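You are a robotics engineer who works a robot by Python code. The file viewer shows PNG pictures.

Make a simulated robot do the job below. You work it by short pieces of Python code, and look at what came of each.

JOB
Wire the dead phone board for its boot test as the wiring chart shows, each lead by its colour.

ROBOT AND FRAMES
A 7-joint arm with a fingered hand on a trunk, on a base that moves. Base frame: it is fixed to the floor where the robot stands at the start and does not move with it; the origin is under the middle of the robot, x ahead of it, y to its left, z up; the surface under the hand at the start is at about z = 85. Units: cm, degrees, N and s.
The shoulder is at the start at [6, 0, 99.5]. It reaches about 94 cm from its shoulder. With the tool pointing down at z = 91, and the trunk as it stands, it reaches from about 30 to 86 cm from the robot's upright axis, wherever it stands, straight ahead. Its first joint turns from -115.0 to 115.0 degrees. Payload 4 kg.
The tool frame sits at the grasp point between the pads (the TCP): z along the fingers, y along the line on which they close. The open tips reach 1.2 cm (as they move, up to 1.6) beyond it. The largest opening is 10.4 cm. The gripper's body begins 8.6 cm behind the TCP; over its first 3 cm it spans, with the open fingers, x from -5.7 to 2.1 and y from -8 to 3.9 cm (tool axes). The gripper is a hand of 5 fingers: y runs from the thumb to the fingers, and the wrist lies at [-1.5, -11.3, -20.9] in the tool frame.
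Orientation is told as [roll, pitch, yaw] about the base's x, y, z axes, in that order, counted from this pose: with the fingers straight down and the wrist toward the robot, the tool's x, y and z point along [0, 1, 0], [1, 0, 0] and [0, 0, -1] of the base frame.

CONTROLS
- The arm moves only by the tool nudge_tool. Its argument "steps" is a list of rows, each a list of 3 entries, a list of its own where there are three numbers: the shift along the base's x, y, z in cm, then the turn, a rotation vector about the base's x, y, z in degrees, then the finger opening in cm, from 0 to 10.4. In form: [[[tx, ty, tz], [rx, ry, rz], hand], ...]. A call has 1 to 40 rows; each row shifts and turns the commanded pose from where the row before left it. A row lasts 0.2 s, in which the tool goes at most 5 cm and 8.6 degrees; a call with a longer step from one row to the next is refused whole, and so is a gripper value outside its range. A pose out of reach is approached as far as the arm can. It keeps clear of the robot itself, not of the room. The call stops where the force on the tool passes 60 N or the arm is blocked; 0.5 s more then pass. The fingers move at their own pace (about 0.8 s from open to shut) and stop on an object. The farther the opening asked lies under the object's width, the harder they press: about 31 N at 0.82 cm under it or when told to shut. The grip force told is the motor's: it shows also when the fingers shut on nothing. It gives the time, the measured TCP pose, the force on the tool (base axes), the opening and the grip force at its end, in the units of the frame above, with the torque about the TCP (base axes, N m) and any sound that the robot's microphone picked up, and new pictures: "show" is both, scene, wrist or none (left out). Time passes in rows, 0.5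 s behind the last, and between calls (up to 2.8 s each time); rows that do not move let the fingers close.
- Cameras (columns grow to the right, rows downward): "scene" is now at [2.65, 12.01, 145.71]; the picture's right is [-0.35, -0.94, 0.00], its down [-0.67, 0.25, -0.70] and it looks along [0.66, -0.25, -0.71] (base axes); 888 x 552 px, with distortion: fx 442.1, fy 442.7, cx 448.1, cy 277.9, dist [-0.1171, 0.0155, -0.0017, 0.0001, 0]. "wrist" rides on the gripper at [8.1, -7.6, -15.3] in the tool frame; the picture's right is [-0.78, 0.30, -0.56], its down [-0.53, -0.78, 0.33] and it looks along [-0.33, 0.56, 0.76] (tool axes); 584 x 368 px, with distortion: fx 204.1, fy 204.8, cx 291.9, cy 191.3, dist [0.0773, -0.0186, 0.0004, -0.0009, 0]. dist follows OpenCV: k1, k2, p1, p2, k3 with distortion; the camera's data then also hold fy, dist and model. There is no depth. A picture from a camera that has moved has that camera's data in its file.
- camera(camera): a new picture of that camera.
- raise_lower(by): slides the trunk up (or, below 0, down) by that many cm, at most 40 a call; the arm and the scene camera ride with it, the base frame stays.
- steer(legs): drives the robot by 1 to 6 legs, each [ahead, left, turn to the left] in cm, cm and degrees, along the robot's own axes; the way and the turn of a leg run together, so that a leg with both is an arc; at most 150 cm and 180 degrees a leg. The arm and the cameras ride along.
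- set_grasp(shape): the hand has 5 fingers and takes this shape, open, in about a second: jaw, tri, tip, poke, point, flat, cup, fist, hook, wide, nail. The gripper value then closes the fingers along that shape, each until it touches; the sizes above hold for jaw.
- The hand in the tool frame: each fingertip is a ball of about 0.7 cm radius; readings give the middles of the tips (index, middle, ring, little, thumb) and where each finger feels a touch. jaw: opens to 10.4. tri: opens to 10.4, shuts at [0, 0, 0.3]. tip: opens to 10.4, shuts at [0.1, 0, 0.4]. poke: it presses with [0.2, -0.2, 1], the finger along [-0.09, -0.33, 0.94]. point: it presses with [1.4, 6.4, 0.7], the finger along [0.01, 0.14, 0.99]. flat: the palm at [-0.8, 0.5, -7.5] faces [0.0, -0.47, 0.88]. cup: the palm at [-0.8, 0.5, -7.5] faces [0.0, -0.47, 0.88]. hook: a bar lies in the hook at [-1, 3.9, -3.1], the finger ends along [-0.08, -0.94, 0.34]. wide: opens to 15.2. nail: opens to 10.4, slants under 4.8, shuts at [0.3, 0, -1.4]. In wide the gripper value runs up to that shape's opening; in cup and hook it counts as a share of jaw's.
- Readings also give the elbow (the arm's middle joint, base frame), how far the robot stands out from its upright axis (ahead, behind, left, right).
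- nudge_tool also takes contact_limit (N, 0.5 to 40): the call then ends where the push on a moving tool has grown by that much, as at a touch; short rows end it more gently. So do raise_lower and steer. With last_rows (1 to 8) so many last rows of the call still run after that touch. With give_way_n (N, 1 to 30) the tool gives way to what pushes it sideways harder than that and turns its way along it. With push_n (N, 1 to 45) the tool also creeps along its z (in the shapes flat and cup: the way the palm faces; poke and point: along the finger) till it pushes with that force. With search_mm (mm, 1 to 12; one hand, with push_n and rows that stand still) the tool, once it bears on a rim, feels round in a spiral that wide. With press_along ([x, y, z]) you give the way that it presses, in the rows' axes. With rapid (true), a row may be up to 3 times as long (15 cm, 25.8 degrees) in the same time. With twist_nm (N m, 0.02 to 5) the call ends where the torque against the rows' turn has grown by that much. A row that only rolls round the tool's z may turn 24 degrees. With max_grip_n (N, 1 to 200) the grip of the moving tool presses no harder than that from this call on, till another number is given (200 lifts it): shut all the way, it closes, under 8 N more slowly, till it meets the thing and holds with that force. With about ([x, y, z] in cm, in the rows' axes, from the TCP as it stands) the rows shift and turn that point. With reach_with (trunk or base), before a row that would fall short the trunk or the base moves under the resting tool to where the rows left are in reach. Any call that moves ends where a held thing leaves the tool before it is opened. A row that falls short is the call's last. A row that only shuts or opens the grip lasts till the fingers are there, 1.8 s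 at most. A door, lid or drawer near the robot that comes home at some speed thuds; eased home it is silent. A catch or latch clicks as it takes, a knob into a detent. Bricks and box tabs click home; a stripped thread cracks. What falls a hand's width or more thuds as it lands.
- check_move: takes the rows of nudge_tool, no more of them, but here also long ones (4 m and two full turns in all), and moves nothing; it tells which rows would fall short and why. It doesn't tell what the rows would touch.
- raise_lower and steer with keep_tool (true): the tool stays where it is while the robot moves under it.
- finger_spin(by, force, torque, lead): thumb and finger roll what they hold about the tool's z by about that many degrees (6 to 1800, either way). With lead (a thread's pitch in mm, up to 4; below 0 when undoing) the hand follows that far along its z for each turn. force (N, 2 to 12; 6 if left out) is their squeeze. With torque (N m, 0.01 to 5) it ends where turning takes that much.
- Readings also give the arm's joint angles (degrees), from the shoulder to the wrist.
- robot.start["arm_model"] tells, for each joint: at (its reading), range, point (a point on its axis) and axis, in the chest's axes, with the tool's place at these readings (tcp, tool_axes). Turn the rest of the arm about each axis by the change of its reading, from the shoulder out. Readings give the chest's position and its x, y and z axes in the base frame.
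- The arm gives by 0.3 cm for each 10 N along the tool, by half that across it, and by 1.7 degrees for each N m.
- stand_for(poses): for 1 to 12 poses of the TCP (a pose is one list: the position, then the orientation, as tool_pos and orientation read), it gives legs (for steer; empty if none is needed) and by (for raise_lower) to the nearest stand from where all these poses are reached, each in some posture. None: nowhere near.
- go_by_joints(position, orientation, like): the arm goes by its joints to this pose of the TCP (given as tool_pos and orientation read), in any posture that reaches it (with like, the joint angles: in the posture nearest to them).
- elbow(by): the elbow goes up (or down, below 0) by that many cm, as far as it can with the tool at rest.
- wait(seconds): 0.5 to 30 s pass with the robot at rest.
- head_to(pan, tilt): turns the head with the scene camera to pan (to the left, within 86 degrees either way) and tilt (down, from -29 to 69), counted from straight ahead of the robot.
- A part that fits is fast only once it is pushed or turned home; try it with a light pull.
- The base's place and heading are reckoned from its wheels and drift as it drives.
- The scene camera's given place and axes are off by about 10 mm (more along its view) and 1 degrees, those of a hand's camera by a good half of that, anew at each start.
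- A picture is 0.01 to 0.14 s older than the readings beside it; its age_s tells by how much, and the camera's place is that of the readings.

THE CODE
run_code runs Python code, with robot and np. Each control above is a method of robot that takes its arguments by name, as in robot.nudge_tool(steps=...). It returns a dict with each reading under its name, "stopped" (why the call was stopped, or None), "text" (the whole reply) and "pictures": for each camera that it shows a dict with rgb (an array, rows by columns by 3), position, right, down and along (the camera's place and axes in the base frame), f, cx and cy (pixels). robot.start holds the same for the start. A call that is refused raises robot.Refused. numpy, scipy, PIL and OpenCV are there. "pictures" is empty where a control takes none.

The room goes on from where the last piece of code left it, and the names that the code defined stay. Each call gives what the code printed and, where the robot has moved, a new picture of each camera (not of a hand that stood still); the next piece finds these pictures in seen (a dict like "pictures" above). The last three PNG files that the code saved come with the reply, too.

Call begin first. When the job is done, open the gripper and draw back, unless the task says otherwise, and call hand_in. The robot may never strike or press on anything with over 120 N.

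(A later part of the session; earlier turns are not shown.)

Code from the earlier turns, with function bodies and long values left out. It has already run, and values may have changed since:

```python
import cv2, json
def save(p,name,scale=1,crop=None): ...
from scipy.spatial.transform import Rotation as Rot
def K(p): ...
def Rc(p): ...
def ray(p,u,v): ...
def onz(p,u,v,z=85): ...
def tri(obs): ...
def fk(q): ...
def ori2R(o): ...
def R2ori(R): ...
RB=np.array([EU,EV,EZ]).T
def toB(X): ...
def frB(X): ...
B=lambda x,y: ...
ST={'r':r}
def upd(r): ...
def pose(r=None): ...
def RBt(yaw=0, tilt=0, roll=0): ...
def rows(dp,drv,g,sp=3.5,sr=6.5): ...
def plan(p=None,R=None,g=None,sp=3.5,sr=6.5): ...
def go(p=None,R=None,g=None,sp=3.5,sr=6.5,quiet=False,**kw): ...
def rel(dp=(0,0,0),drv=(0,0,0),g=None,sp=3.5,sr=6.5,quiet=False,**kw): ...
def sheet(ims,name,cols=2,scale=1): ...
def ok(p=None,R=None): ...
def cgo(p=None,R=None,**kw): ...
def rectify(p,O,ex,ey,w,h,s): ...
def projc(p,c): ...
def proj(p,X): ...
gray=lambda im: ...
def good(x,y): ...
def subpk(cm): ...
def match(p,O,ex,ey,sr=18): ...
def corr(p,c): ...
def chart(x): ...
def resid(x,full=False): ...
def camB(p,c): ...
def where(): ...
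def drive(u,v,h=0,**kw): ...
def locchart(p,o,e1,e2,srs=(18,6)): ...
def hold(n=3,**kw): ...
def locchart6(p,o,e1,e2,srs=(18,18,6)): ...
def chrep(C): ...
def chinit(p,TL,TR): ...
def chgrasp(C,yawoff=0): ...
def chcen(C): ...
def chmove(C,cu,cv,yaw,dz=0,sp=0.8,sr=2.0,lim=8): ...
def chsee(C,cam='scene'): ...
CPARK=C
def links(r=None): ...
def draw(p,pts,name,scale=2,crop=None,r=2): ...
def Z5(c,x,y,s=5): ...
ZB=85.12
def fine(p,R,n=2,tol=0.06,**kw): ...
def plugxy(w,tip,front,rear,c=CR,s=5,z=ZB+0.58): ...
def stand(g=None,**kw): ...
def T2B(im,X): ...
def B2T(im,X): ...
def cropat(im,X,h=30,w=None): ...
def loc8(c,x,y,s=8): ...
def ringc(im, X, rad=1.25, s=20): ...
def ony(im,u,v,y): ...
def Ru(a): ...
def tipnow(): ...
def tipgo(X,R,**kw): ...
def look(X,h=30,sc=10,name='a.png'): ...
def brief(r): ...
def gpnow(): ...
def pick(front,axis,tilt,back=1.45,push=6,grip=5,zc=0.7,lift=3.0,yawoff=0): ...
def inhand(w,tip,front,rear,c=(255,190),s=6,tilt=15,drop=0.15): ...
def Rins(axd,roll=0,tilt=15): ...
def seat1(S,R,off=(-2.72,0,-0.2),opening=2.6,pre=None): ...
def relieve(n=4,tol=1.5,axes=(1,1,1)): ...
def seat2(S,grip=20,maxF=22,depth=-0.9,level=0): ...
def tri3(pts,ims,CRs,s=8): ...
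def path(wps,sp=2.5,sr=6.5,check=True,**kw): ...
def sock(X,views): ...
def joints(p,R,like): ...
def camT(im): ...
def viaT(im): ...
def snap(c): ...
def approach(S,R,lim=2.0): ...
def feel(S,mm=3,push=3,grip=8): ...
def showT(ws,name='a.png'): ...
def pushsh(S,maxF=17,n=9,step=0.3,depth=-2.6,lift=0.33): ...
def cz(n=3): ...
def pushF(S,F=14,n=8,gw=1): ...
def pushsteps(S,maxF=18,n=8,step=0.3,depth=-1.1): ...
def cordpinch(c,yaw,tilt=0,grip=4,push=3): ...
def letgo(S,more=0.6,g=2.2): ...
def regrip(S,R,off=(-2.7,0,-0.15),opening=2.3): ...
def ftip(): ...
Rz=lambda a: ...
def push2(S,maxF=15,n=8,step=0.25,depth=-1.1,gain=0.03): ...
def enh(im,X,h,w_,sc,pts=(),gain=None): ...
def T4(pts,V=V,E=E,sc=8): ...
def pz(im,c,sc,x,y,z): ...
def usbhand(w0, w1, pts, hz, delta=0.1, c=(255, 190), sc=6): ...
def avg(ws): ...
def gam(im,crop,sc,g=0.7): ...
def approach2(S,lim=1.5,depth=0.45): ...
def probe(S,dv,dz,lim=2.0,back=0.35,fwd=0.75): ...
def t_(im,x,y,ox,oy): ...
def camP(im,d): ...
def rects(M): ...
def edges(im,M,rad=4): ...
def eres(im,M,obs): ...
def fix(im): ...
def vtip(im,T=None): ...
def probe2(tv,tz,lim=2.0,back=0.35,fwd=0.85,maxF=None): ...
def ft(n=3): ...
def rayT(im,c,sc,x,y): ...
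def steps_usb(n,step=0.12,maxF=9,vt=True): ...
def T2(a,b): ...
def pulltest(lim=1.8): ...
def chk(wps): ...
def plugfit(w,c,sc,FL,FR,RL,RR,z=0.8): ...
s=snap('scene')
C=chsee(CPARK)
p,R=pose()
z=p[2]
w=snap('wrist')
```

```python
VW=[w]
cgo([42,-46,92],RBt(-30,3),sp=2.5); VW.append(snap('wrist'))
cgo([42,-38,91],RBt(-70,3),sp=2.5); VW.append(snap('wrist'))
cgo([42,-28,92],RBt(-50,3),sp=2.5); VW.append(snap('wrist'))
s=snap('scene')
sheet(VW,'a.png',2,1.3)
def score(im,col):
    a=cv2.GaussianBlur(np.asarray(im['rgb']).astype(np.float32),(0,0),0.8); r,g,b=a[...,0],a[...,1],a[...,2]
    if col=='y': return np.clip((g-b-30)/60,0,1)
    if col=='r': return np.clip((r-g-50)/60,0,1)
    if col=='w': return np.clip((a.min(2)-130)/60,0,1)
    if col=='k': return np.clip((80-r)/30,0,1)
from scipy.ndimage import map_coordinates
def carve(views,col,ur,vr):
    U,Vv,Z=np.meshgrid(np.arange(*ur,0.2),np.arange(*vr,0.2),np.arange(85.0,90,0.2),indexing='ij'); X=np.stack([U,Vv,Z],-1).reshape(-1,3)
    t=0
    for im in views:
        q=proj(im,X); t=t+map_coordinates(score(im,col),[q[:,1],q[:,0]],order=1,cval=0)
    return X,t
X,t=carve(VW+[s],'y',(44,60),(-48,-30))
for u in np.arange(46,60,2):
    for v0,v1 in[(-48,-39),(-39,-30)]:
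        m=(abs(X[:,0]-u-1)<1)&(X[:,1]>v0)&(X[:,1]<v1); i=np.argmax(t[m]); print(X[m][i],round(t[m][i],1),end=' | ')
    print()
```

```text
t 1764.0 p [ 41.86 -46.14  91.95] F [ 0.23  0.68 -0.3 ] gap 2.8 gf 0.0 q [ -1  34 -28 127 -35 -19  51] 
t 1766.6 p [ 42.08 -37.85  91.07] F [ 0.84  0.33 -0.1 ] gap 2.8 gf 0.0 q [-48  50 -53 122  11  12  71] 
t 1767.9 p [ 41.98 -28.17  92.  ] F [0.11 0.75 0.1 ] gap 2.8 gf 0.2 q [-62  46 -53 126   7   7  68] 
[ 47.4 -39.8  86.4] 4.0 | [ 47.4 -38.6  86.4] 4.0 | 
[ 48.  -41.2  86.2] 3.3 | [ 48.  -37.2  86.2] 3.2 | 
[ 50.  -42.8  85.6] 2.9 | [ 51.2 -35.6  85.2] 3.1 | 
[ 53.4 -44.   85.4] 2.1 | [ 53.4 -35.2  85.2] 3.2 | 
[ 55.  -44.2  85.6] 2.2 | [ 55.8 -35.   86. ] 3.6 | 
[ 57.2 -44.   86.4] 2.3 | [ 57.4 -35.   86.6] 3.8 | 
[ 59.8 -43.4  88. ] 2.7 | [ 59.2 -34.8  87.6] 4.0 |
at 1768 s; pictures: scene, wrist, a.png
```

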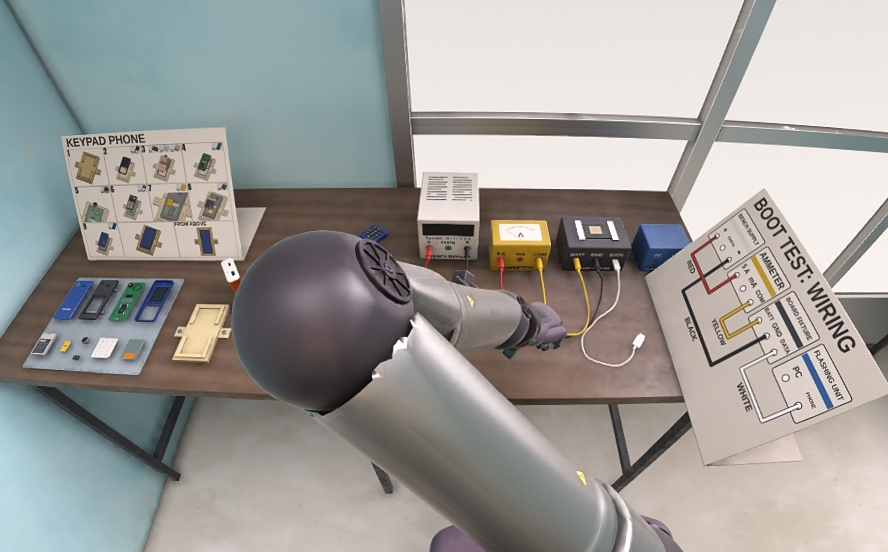

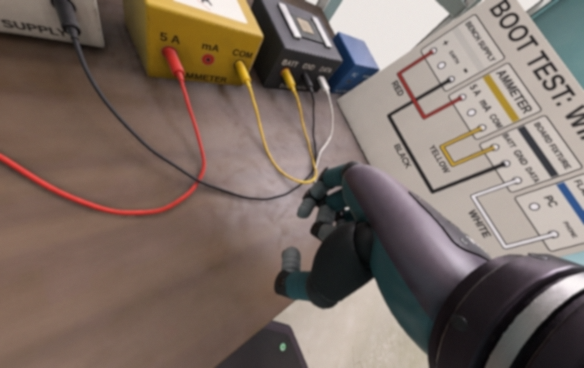

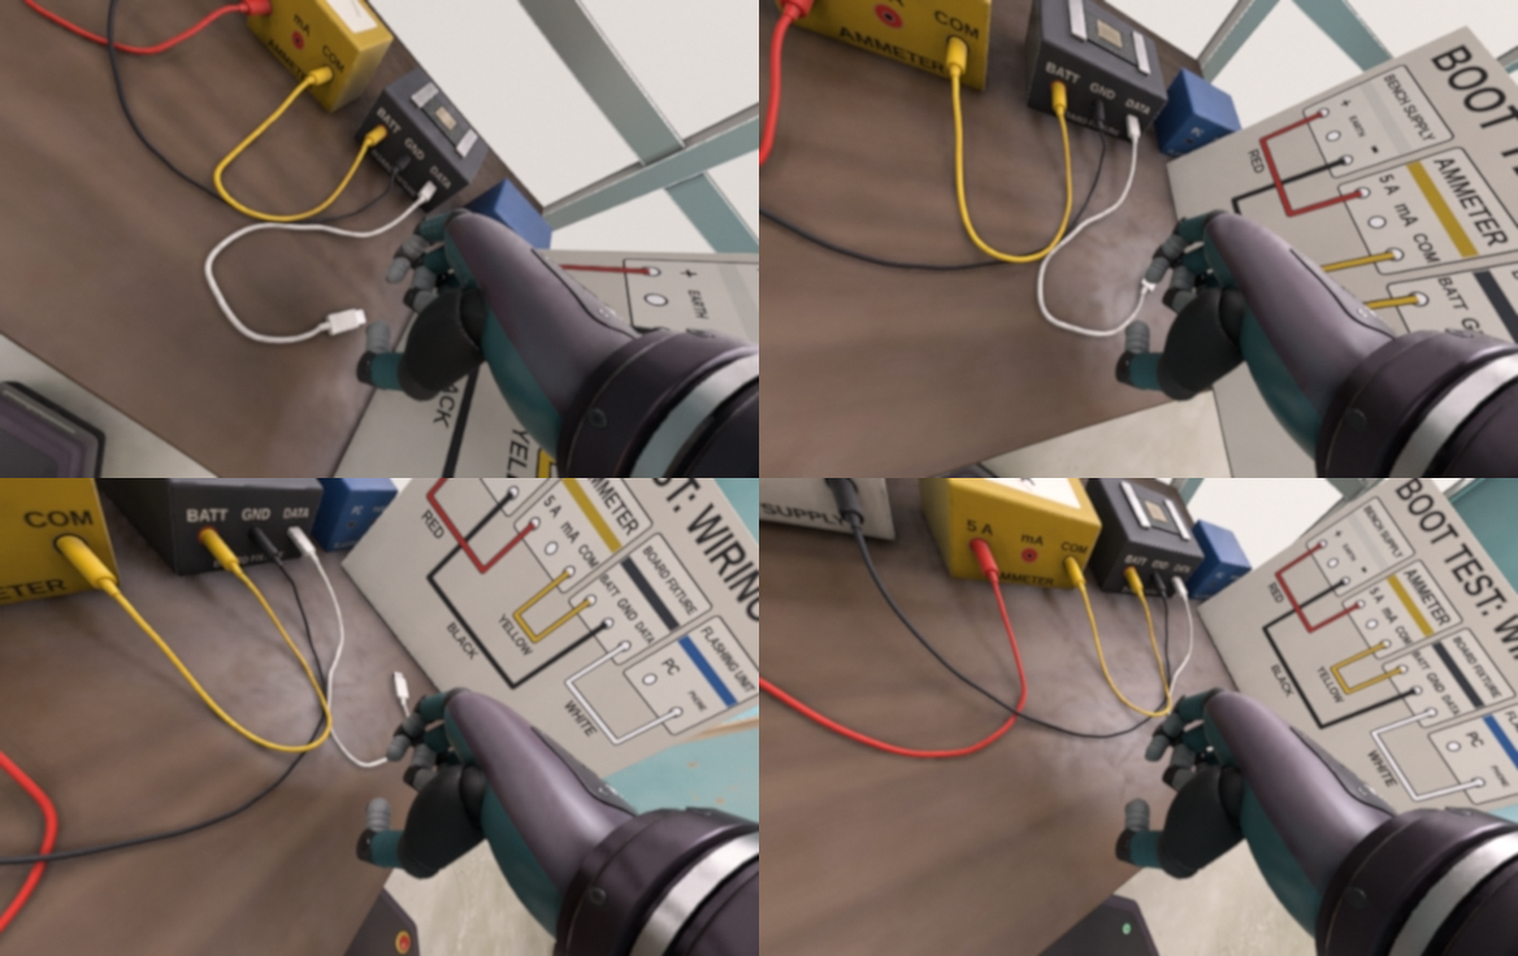

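```python
X0=[46.5,-52.5,85.6]
sheet([gam(im,cropat(im,X0,25),9,1.0) for im in VW[:3]+[s]],'a.png',2)
X,t=carve(VW+[s],'w',(38,60),(-58,-38))
for u in np.arange(38,60,2):
    for v0,v1 in[(-58,-46),(-46,-38)]:
        m=(abs(X[:,0]-u-1)<1)&(X[:,1]>v0)&(X[:,1]<v1); i=np.argmax(t[m]); print(X[m][i],round(t[m][i],1),end=' | ')
    print()
```

```text
[ 39.8 -57.8  89.8] 1.8 | [ 38.6 -45.   89.2] 1.0 | 
[ 40.8 -47.   85.2] 2.3 | [ 41.8 -43.4  85.2] 3.1 | 
[ 43.8 -51.4  89.8] 2.2 | [ 42.  -42.8  85.2] 3.3 | 
[ 45.  -52.2  85.6] 4.0 | [ 44.6 -41.   85.4] 2.9 | 
[ 46.  -53.2  85. ] 3.0 | [ 46.4 -41.2  85.4] 2.8 | 
[ 48.  -53.6  85. ] 1.6 | [ 49.8 -43.6  85.4] 2.8 | 
[ 51.8 -46.2  86.4] 2.6 | [ 51.6 -45.4  85.6] 3.7 | 
[ 53.6 -48.6  86.4] 4.0 | [ 52.  -46.   85.8] 3.8 | 
[ 54.  -49.2  86.4] 3.6 | [ 54.  -46.   89.8] 0.6 | 
[ 56.6 -50.6  87.6] 3.0 | [ 56.  -42.2  85. ] 0.3 | 
[ 58. -51.  88.] 2.4 | [ 58.  -38.2  85. ] 0.1 |
at 1768 s; pictures: a.png
```

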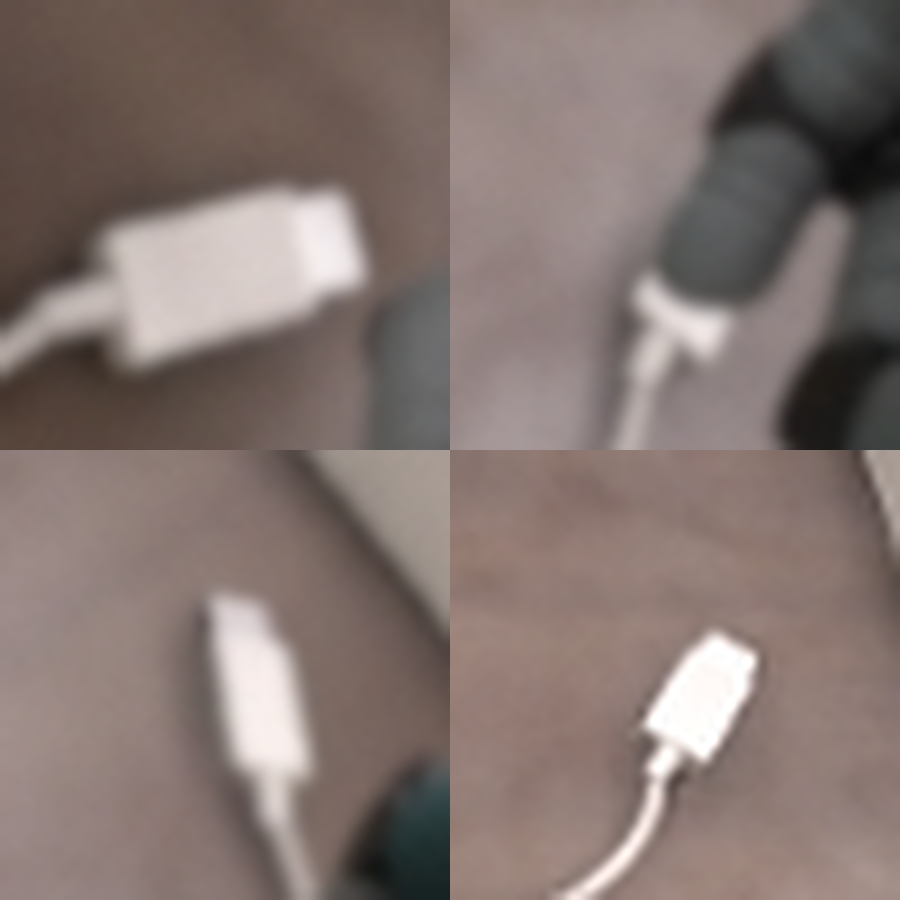

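```python
cgo([38,-30,105],RBt(-20,3),sp=3)
cgo([38,-32,118],RBt(-20,0),sp=3)
upd(robot.set_grasp(shape='jaw')); rel(g=4,quiet=True)
drive(-6,-45)
print(ST['r']['chest position'])
upd(robot.head_to(pan=-10,tilt=50))
s=snap('scene'); C=chsee(C); save(s,'a.png',1.6)
```

```text
t 1769.8 p [ 37.97 -30.13 104.84] F [0.37 0.93 0.4 ] gap 2.8 gf 0.0 q [-103    7 -103  136  -19   11   40] 
t 1773.4 p [ 37.92 -31.53 117.99] F [-0.29 -0.08  1.5 ] gap 2.8 gf 0.1 q [ -93   44 -124  121   51   54  -28] 
base (array([ -5.78, -44.49]), 0.09999999999999964) None
[-17.19, -41.49, 115.06]
n 151 rms 0.14636491438506796
TL [ 61.82 -73.76 111.65] TR [ 19.8  -72.12 111.71] BL [ 62.37 -58.84  85.65] BR [ 20.34 -57.2   85.71] lean 29.867983073572237
centre (array([ 40.99, -67.41,  85.68]), np.float64(-92.2372013188861))
at 1779 s; pictures: scene, wrist, a.png
```

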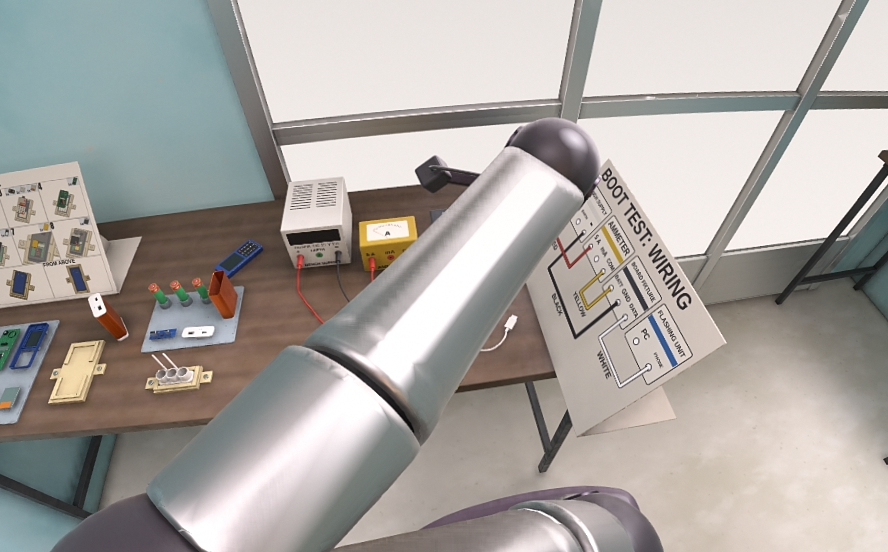

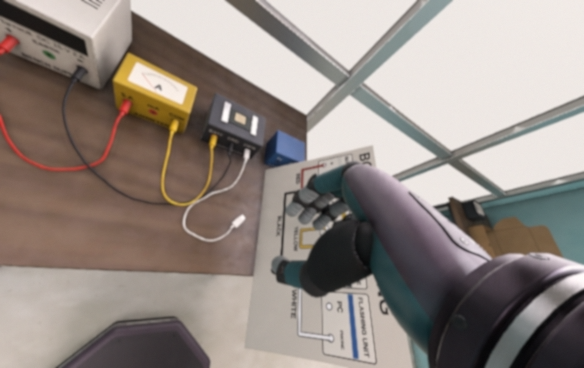

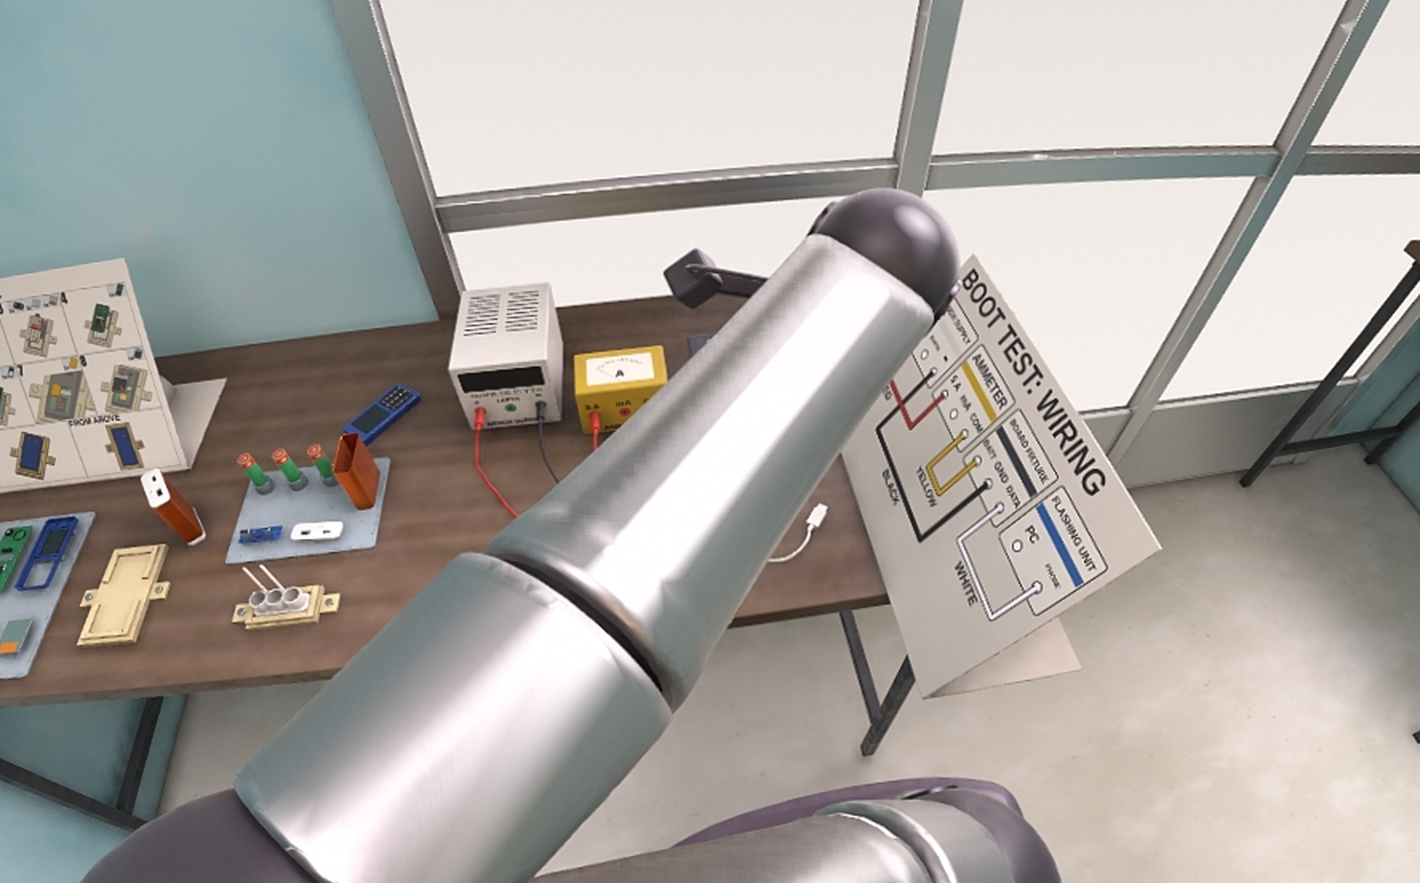

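```python
print(links())
w=snap('wrist')
print('edge scene',[onz(s,x/1.6,y/1.6,ZB) for x,y in [(735,617),(885,594),(100,692),(330,670)]])
print('edge wrist',[onz(w,x,y,ZB) for x,y in [(5,266),(120,270),(250,275)]])
save(w,'a.png',2.5)
```

```text
[[ -0.06 -44.72 105.07]
 [ -0.05 -44.7  115.07]
 [ -0.4  -37.46 122.66]
 [ -1.21 -20.56 140.39]
 [  7.08 -28.07 139.91]
 [ 24.7  -44.04 138.9 ]
 [ 28.67 -45.46 133.3 ]]
edge scene [array([ 34.19, -39.58,  85.12]), array([ 33.76, -57.6 ,  85.12]), array([35.8 , 35.65, 85.12]), array([35.14,  6.98, 85.12])]
edge wrist [array([ 34.54, -21.16,  85.12]), array([ 34.35, -33.48,  85.12]), array([ 33.89, -57.24,  85.12])]
at 1779 s; pictures: a.png
```

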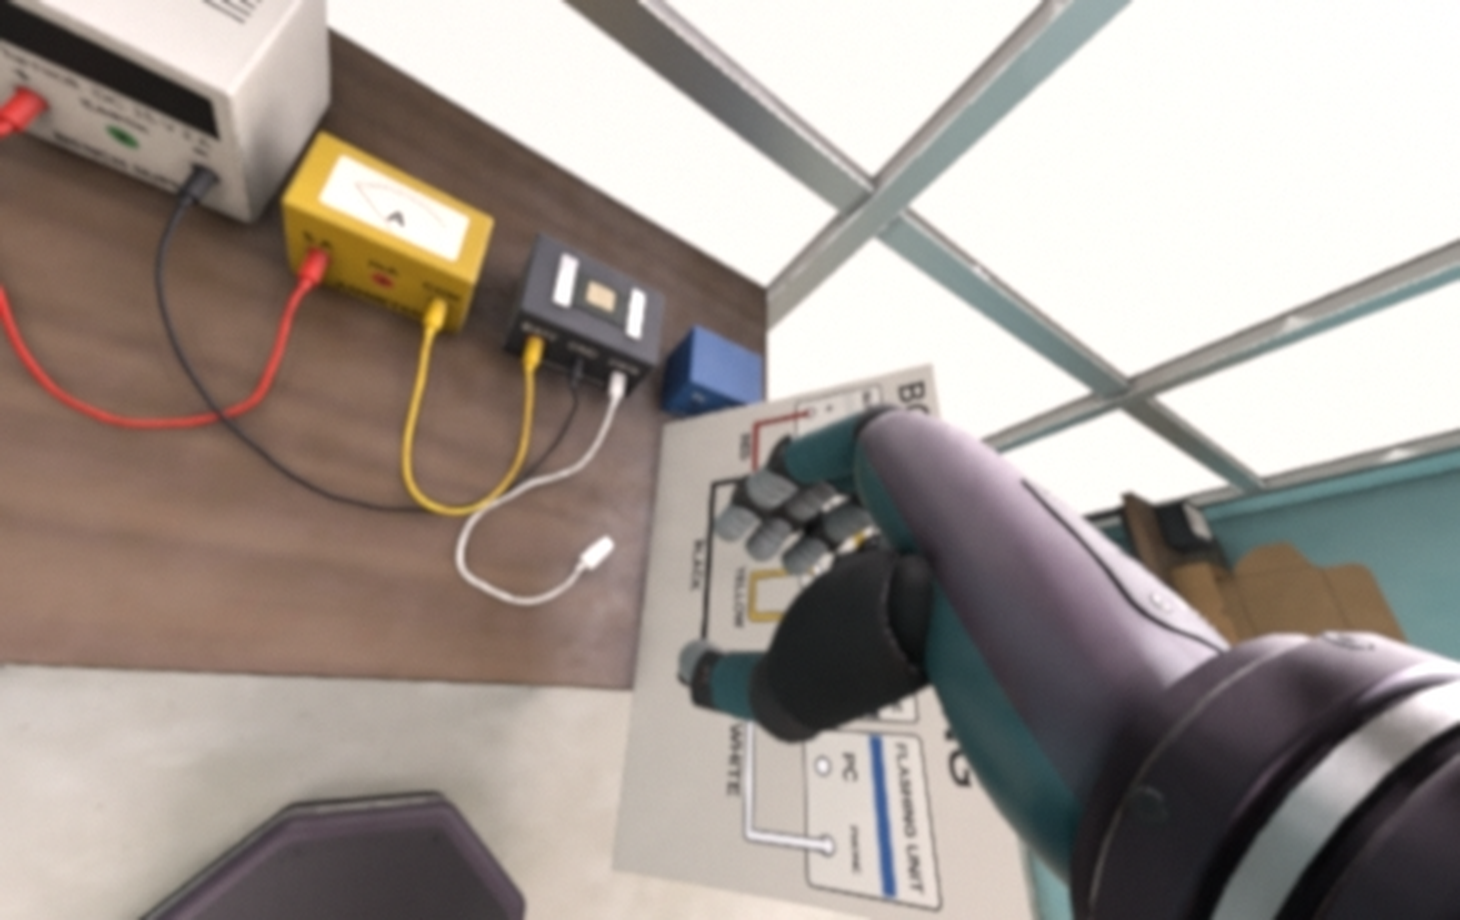

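```python
print('far right corner',pz(w,(0,0),2.5,767,290,ZB),'box FL',pz(w,(0,0),2.5,666,410,ZB),'chart BL',pz(w,(0,0),2.5,664,424,ZB+.2))
Cw=chsee(C,'wrist')
gp,dn,Rg=chgrasp(C,-4); gp=gp-7*C[1]
print(gp,dn)
E0=np.array([34.0,-45,ZB]); ED=np.array([0.0205,1,0]); ED/=np.linalg.norm(ED)
def chT(c0,y0,cu,cv,yaw,tau):
    # rigid motion (Rm,t) from the flat pose (c0,y0) to (cu,cv,yaw), far side raised by tau about the bench edge (or the chart's lower edge once that is on the bench)
    A=Rz(yaw-y0); t=np.array([cu,cv,0])-A@np.array([c0[0],c0[1],0])
    piv=E0.copy()
    if abs(yaw)<6:
        ex=(cu-9.4)-(E0[0]+0.0205*(cv+45))
        if ex>0: piv[0]+=ex
    B=Rot.from_rotvec(-ED*np.radians(tau)).as_matrix()
    return B@A,B@(t-piv)+piv
c0,y0=chcen(C)
WP=[(c0[0],c0[1],y0,0),(c0[0]-0.5,c0[1],y0,8),(39.0,-68,-70,8),(38.8,-68.3,-45,8),(38.8,-68.3,-18,8),(38.8,-60,-6,8),(39,-50,-1,8),(39.5,-20.8,-1,8)]
cgo([44,-62,121],Rz(40)@Rg,sp=3)
cgo(gp-dn*7,Rg,sp=3)
print(links())
def hp(W_,p0,R0_): 
    A,t=chT(c0,y0,*W_); return A@p0+t,A@R0_
chk([(gp+dn*5,Rg)]+[hp(x,gp+dn*5,Rg) for x in WP])
for x in WP:
    A,t=chT(c0,y0,*x); bk=np.array([np.cos(np.radians(y0)),np.sin(np.radians(y0)),0]); lf=np.array([-bk[1],bk[0],0]); cc=np.array([c0[0],c0[1],ZB])
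    print(np.round(x,1),'pinch',A@(gp+dn*5)+t,'com',A@(cc-1.2*bk+[0,0,7.9])+t,'RL',A@(cc+9.6*bk+21*lf)+t,'FL',A@(cc-9.4*bk+21*lf)+t)
w=snap('wrist'); save(draw(w,[gp,gp+dn*5],None,2.5),'a.png')
```

```text
far right corner [ 93.33 -75.45  85.12] box FL [ 65.12 -59.17  85.12] chart BL [ 62.99 -58.94  85.32]
n 30 rms 0.23750111239698685
TL [ 62.04 -73.74 111.49] TR [ 20.01 -72.3  111.57] BL [ 62.51 -58.73  85.54] BR [ 20.47 -57.3   85.62] lean 30.053758842250105
centre (array([ 41.17, -67.41,  85.58]), np.float64(-91.95638211124218))
[ 47.81 -73.35 111.6 ] [ 0.02  0.5  -0.87]
t 1781.2 p [ 44.11 -61.9  120.92] F [-0.5  -0.45 -0.8 ] gap 3.93 gf 0.1 q [-22  41 -82  76  44  88  -3] 
t 1783.1 p [ 47.69 -77.   117.58] F [ 0.56 -0.16 -0.8 ] gap 3.93 gf 0.0 q [  5  55 -78  56  53  93  27] 
[[  0.17 -44.78 104.95]
 [  0.18 -44.79 114.95]
 [  8.75 -45.54 120.98]
 [ 28.73 -47.31 135.05]
 [ 34.07 -56.94 137.09]
 [ 45.4  -77.42 141.41]
 [ 45.64 -78.3  134.47]]
26 every row is in reach
[ 41.  -67.4 -92.2   0. ] pinch [ 47.9  -70.86 107.26] com [ 41.03 -66.21  93.02] RL [ 61.6  -77.83  85.12] FL [ 62.34 -58.84  85.12]
[ 40.5 -67.4 -92.2   8. ] pinch [ 44.18 -70.79 108.99] com [ 39.37 -66.19  93.91] RL [ 60.83 -77.82  88.98] FL [ 61.56 -58.84  89.03]
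[ 39. -68. -70.   8.] pinch [ 43.49 -68.51 108.88] com [ 37.44 -66.85  93.64] RL [ 61.74 -69.83  89.09] FL [ 55.31 -51.98  88.13]
[ 38.8 -68.3 -45.    8. ] pinch [ 42.82 -65.5  108.78] com [ 36.81 -67.43  93.56] RL [ 60.18 -60.23  88.84] FL [ 46.88 -46.8   86.93]
[ 38.8 -68.3 -18.    8. ] pinch [ 40.81 -62.52 108.49] com [ 36.52 -67.91  93.52] RL [ 54.22 -51.29  87.98] FL [ 36.33 -45.42  85.45]
[ 38.8 -60.   -6.    8. ] pinch [ 39.52 -53.26 108.28] com [ 36.47 -59.85  93.49] RL [ 50.38 -40.12  87.41] FL [ 31.67 -38.13  84.77]
[ 39 -50  -1   8] pinch [ 39.13 -42.95 108.2 ] com [ 36.66 -49.96  93.49] RL [ 48.82 -29.17  87.16] FL [ 30.01 -28.84  84.51]
[ 39.5 -20.8  -1.    8. ] pinch [ 39.63 -13.75 108.18] com [ 37.16 -20.76  93.47] RL [49.32  0.03 87.14] FL [30.51  0.36 84.5 ]
at 1783 s; pictures: scene, wrist, a.png
```

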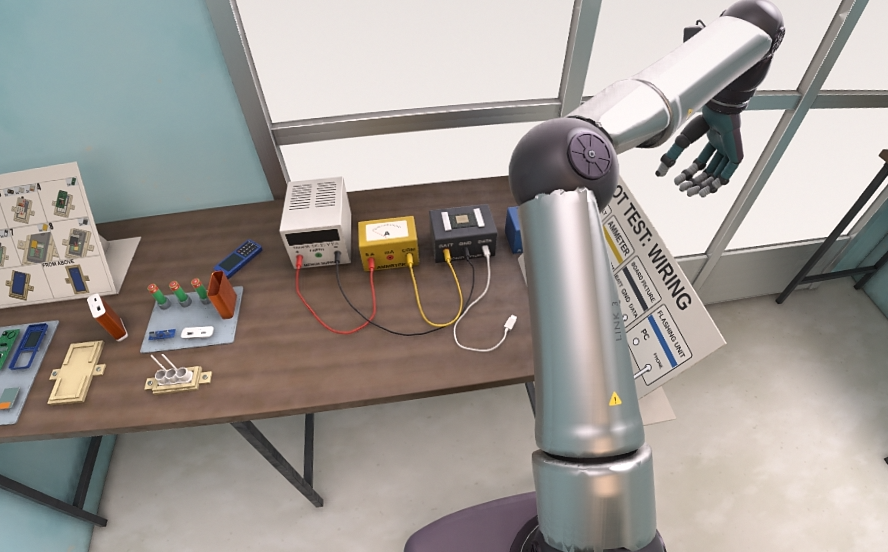

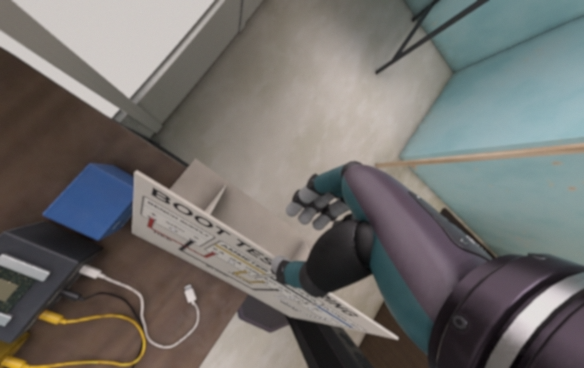

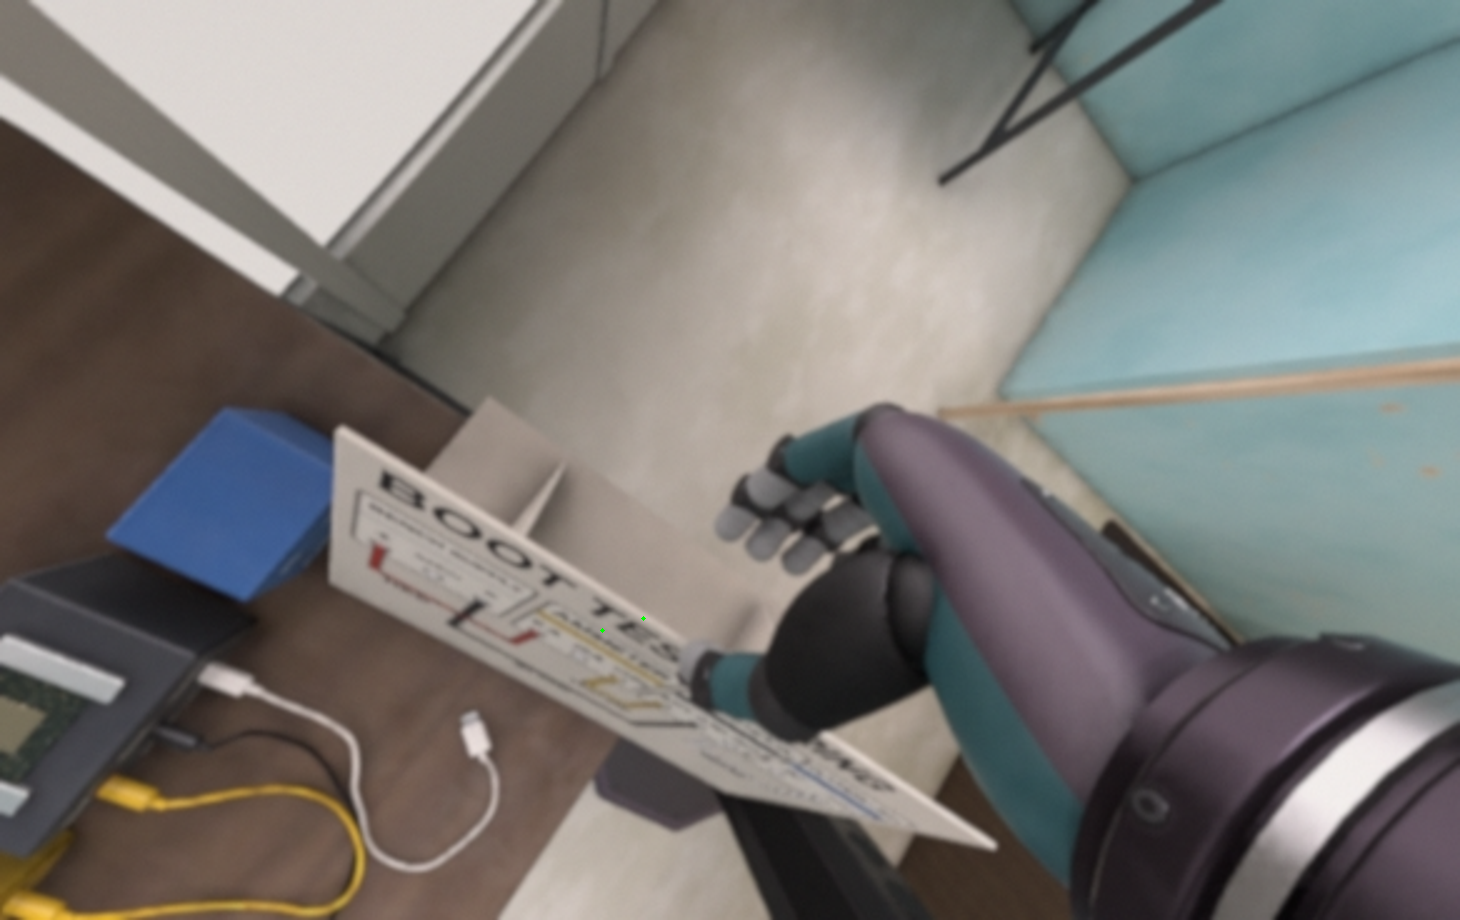

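```python
print('rib',pz(w,(0,0),2.5,566,463,ZB+.4))
go(gp-dn*2,Rg,sp=1.5,contact_limit=3)
go(gp+dn*5,Rg,sp=0.6,contact_limit=2)
F0,T0=ft(2); print(F0,T0)
w1=snap('wrist')
r=upd(robot.nudge_tool(steps=stand(0)*8,max_grip_n=7)); brief(r)
r=upd(robot.nudge_tool(steps=stand(0)*4,max_grip_n=17)); brief(r)
print(ft(2)); C2=chsee(C)
sheet([w1,snap('wrist')],'a.png',1,2)
```

```text
rib [ 53.61 -76.74  85.52]
t 1785.5 p [ 47.82 -74.27 113.39] F [ 0.03 -0.1   0.1 ] gap 3.93 gf 0.1 q [ -2  56 -79  66  54  87  26] 
t 1788.8 p [ 47.91 -70.92 107.3 ] F [-0.55 -0.25 -0.8 ] gap 3.93 gf 0.1 q [ -9  59 -78  76  56  80  26] 
[ 0.15  0.23 -0.18] [0.45 2.19 0.5 ]
t 1792.7 p [ 47.91 -70.95 107.3 ] F [-0.01 -0.41 -0.08] gap 0.03 gf 6.9 q [ -9  59 -78  76  56  80  26]  touch: [[0.56, -0.01, 0.42], [-1.12, -0.1, 0.33], [-2.74, -0.23, 0.08], -, [-0.05, -0.4, 0.23]]
t 1793.6 p [ 47.89 -70.94 107.28] F [-0.41 -0.39  0.15] gap 0.0 gf 17.1 q [ -9  59 -78  76  56  80  26]  touch: [[0.78, -0.03, 0.45], [-1.13, -0.14, 0.17], [-2.78, -0.21, 0.15], [-4.25, -0.32, -1.12], [-0.03, -0.31, 0.4]]
(array([-0.73, -0.46,  0.17]), array([-2.89, -8.54,  5.  ]))
n 145 rms 0.1588277707336425
TL [ 61.99 -73.36 111.68] TR [ 19.95 -72.22 111.63] BL [ 62.43 -58.5   85.64] BR [ 20.38 -57.36  85.59] lean 29.71430090044813
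centre (array([ 41.15, -67.33,  85.62]), np.float64(-91.55291890492478))
at 1795 s; pictures: scene, wrist, a.png
```

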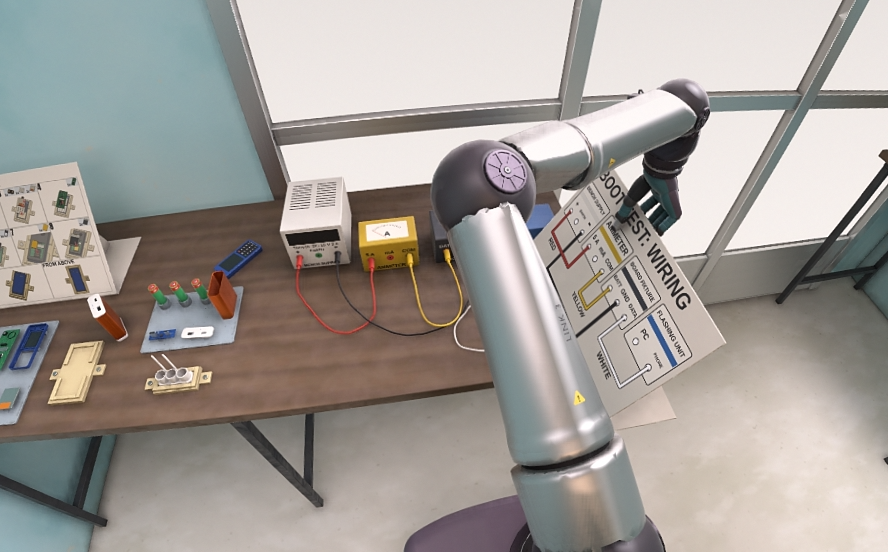

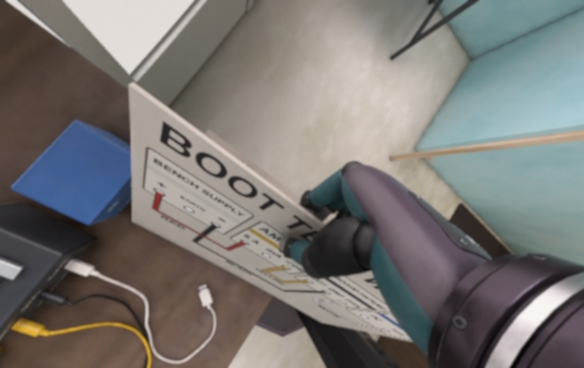

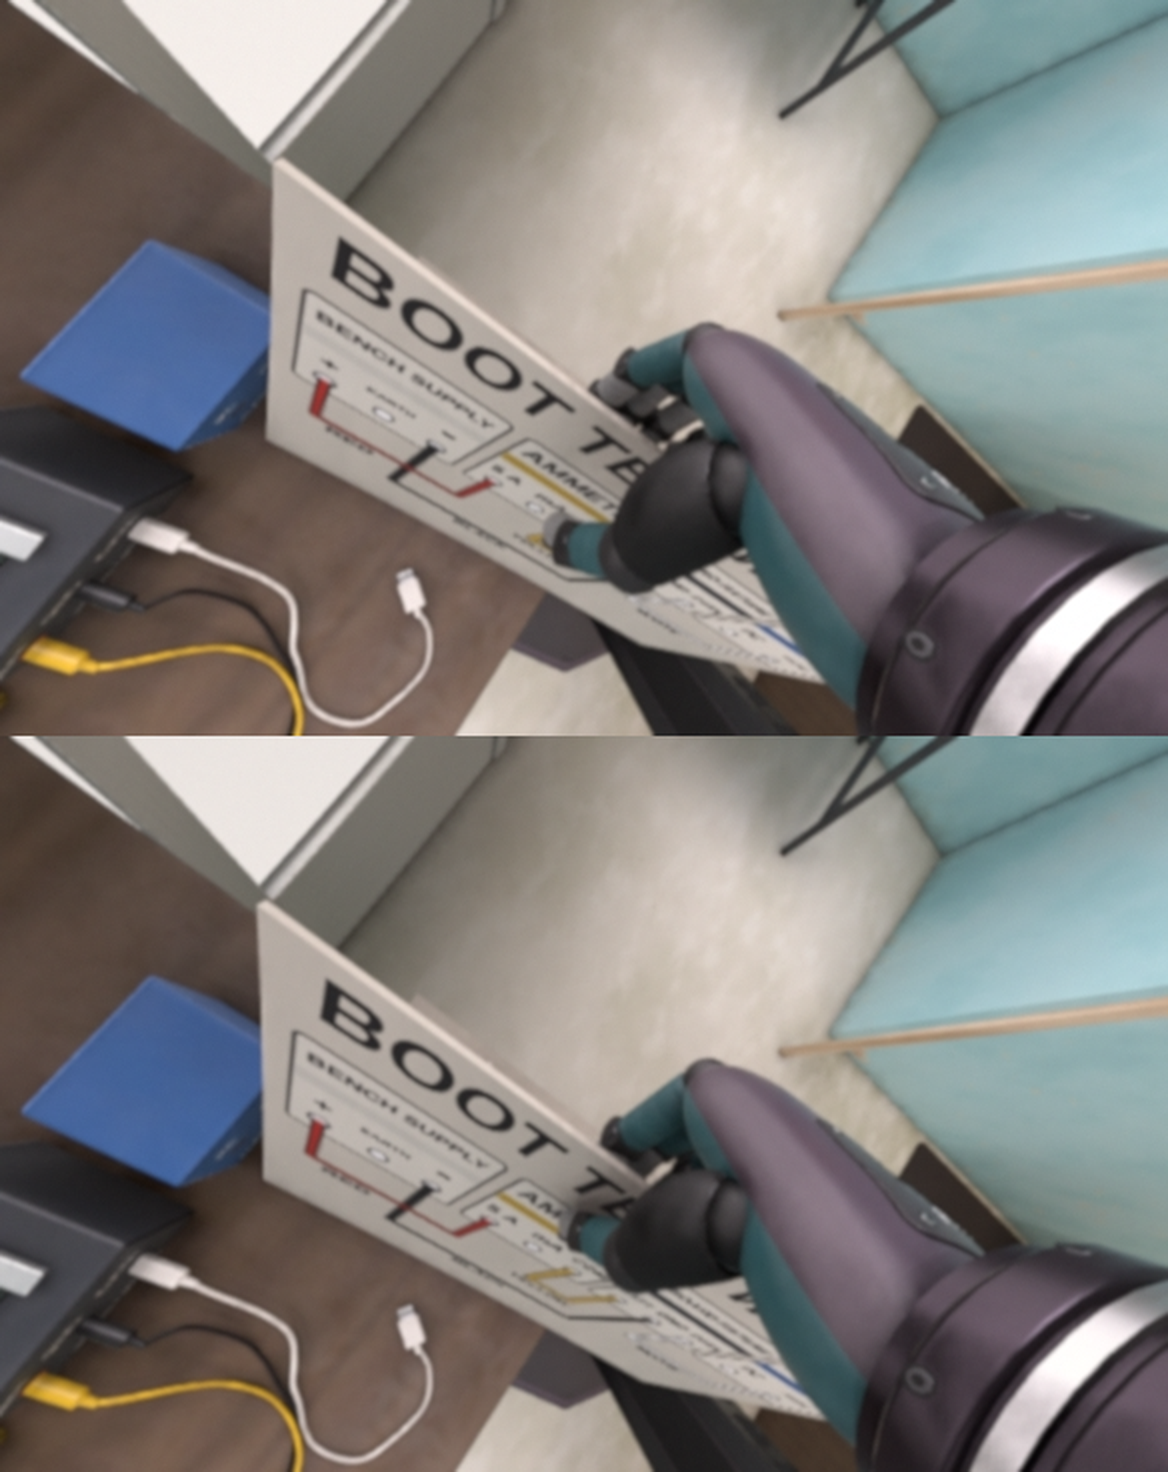

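```python
CG=C2; c0,y0=chcen(CG); HP0=pose(); CUR=np.array([c0[0],c0[1],y0,0.])
def chpred(Wp):
    A,t=chT(c0,y0,*Wp); return (A@CG[0]+t,A@CG[1],A@CG[2])
def chgo(Wt,sp=0.7,sr=1.8,lim=5):
    global CUR
    Wt=np.array(Wt,float); a=hp(CUR,*HP0); b=hp(Wt,*HP0)
    n=int(max(1,np.ceil(np.linalg.norm(b[0]-a[0])/sp),np.ceil(np.degrees(Rot.from_matrix(b[1]@a[1].T).magnitude())/sr))); assert n<=40,n
    P=[hp(CUR+(Wt-CUR)*i/n,*HP0) for i in range(n+1)]
    st=[[list(map(float,RB@(P[i+1][0]-P[i][0]))),list(map(float,RB@Rot.from_matrix(P[i+1][1]@P[i][1].T).as_rotvec(degrees=True))),0.] for i in range(n)]
    t=robot.check_move(steps=st)['text']
    if not t.startswith('every'): print(t); raise RuntimeError
    r=upd(robot.nudge_tool(steps=st,contact_limit=lim)); brief(r)
    if r['stopped']: raise RuntimeError('stopped')
    CUR=Wt; print('hand err',pose()[0]-b[0])
def chlook():
    Cp=chpred(CUR); out=None
    for cam in('scene',):
        im=snap(cam)
        try:
            Cm=locchart6(im,*Cp); out=Cm
            cs=lambda C:np.array([C[0],C[0]+42*C[1],C[0]+29.7*C[2],C[0]+42*C[1]+29.7*C[2]])
            print('corners TL TR BL BR',np.round(cs(Cm),1).tolist()); print('dev',np.round(cs(Cm)-cs(Cp),1).tolist())
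        except Exception as e: print('no fix',e)
    return out
chgo((c0[0]-0.5,c0[1],y0,8),sp=0.4,sr=0.8)
Cm=chlook(); print(ft(1))
```

```text
t 1797.4 p [ 44.17 -70.75 109.05] F [ 0.17  0.15 -1.  ] gap 0.0 gf 16.8 q [-13  52 -81  89  59  73  18]  touch: [[0.6, -0.02, 0.53], [-1.14, -0.09, 0.23], [-2.67, -0.34, 0.0], -, [-0.07, -0.34, 0.32]]
hand err [-0.02  0.12  0.05]
n 143 rms 0.17042481377943033
corners TL TR BL BR [[57.5, -73.7, 115.1], [15.9, -71.1, 109.8], [61.8, -59.2, 89.3], [20.1, -56.6, 83.9]]
dev [[-0.0, -0.5, -0.2], [-0.0, 1.0, 0.3], [0.2, -0.7, -0.3], [0.2, 0.8, 0.2]]
(array([-0.2 , -0.13, -1.8 ]), array([-0.38, -6.31, -3.  ]))
at 1798 s; pictures: scene, wrist
```

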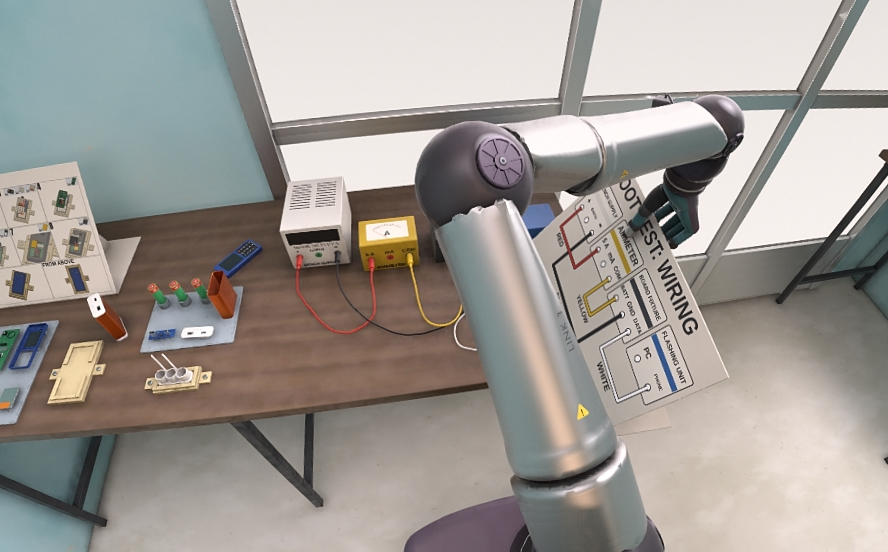

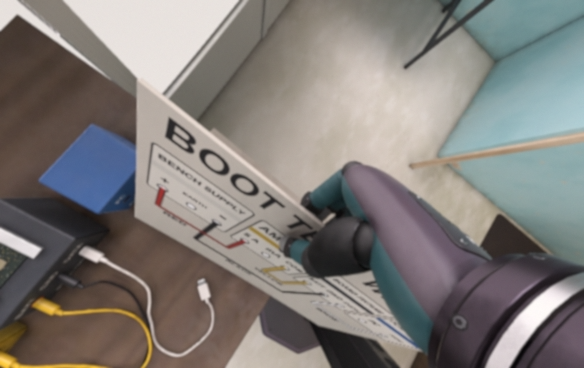

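```python
chgo((39.2,-67.8,-70,8.3)); Cm=chlook()
cs=lambda C:np.array([C[0],C[0]+42*C[1],C[0]+29.7*C[2],C[0]+42*C[1]+29.7*C[2]])
dev=np.abs(cs(Cm)-cs(chpred(CUR)))
if dev[:,2].max()<1.0 and dev.max()<2.5:
    chgo((39.0,-68.0,-45,8.3)); Cm=chlook()
```

```text
t 1800.8 p [ 43.56 -68.58 109.1 ] F [-0.39 -0.1  -0.9 ] gap 0.0 gf 16.8 q [-15  48 -78  92  57  69  -3]  touch: [[0.53, 0.1, 0.34], [-1.01, -0.11, 0.24], [-2.66, -0.28, -0.08], [-4.14, -0.42, -1.23], [-0.24, -0.31, 0.2]]
hand err [0.09 0.03 0.13]
n 130 rms 0.18854723831132253
corners TL TR BL BR [[56.7, -66.7, 115.5], [16.8, -78.6, 109.4], [56.5, -52.5, 89.1], [16.6, -64.4, 83.0]]
dev [[0.0, -1.0, 0.2], [-0.8, 1.5, -0.2], [1.1, -0.7, 0.3], [0.3, 1.8, -0.1]]
t 1804.0 p [ 42.98 -65.43 108.91] F [ 0.18  0.88 -1.4 ] gap 0.0 gf 16.7 q [-18  43 -74  94  55  66 -24]  touch: [[0.69, 0.07, 0.43], [-0.9, -0.08, 0.17], [-2.74, -0.25, -0.15], -, [-0.05, -0.32, 0.33]]
hand err [0.04 0.09 0.03]
n 117 rms 0.17368483980693658
corners TL TR BL BR [[54.7, -58.3, 114.7], [22.4, -84.8, 110.2], [48.8, -46.4, 87.8], [16.4, -73.0, 83.3]]
dev [[1.1, -1.4, -0.2], [-1.8, 1.9, -0.4], [1.8, 0.0, 0.3], [-1.1, 3.3, -0.0]]
at 1804 s; pictures: scene, wrist
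```

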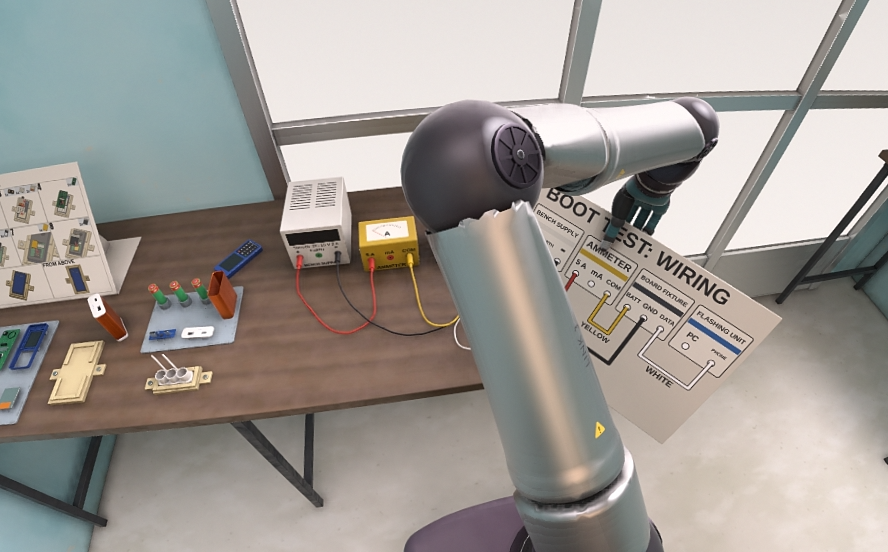

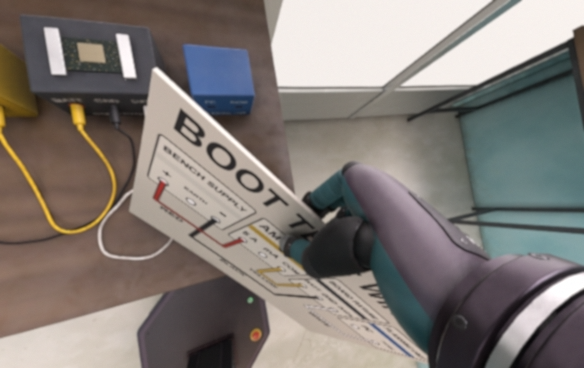

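```python
chgo((39.0,-68.8,-25,8.3)); Cm=chlook(); w1=snap('wrist')
dev=np.abs(cs(Cm)-cs(chpred(CUR)))
if dev[:,2].max()<1.2 and dev.max()<5:
    chgo((39.0,-68.0,-8,8.3)); Cm=chlook()
sheet([w1,snap('wrist')],'a.png',1,2)
```

```text
t 1806.8 p [ 41.58 -63.92 108.77] F [ 0.26  0.17 -1.2 ] gap 0.0 gf 17.4 q [-20  39 -71  96  52  65 -42]  touch: [[0.58, 0.12, 0.43], [-0.93, -0.08, 0.21], [-2.74, -0.34, -0.08], -, [-0.07, -0.35, 0.25]]
hand err [-0.1   0.06  0.08]
n 100 rms 0.12028808141466885
corners TL TR BL BR [[51.1, -53.7, 113.9], [28.5, -89.0, 110.1], [40.2, -43.9, 87.8], [17.6, -79.2, 83.9]]
dev [[2.3, -1.7, -0.2], [-2.7, 1.1, -1.5], [1.0, 1.8, 1.3], [-4.0, 4.7, 0.0]]
at 1807 s; pictures: scene, wrist, a.png
```

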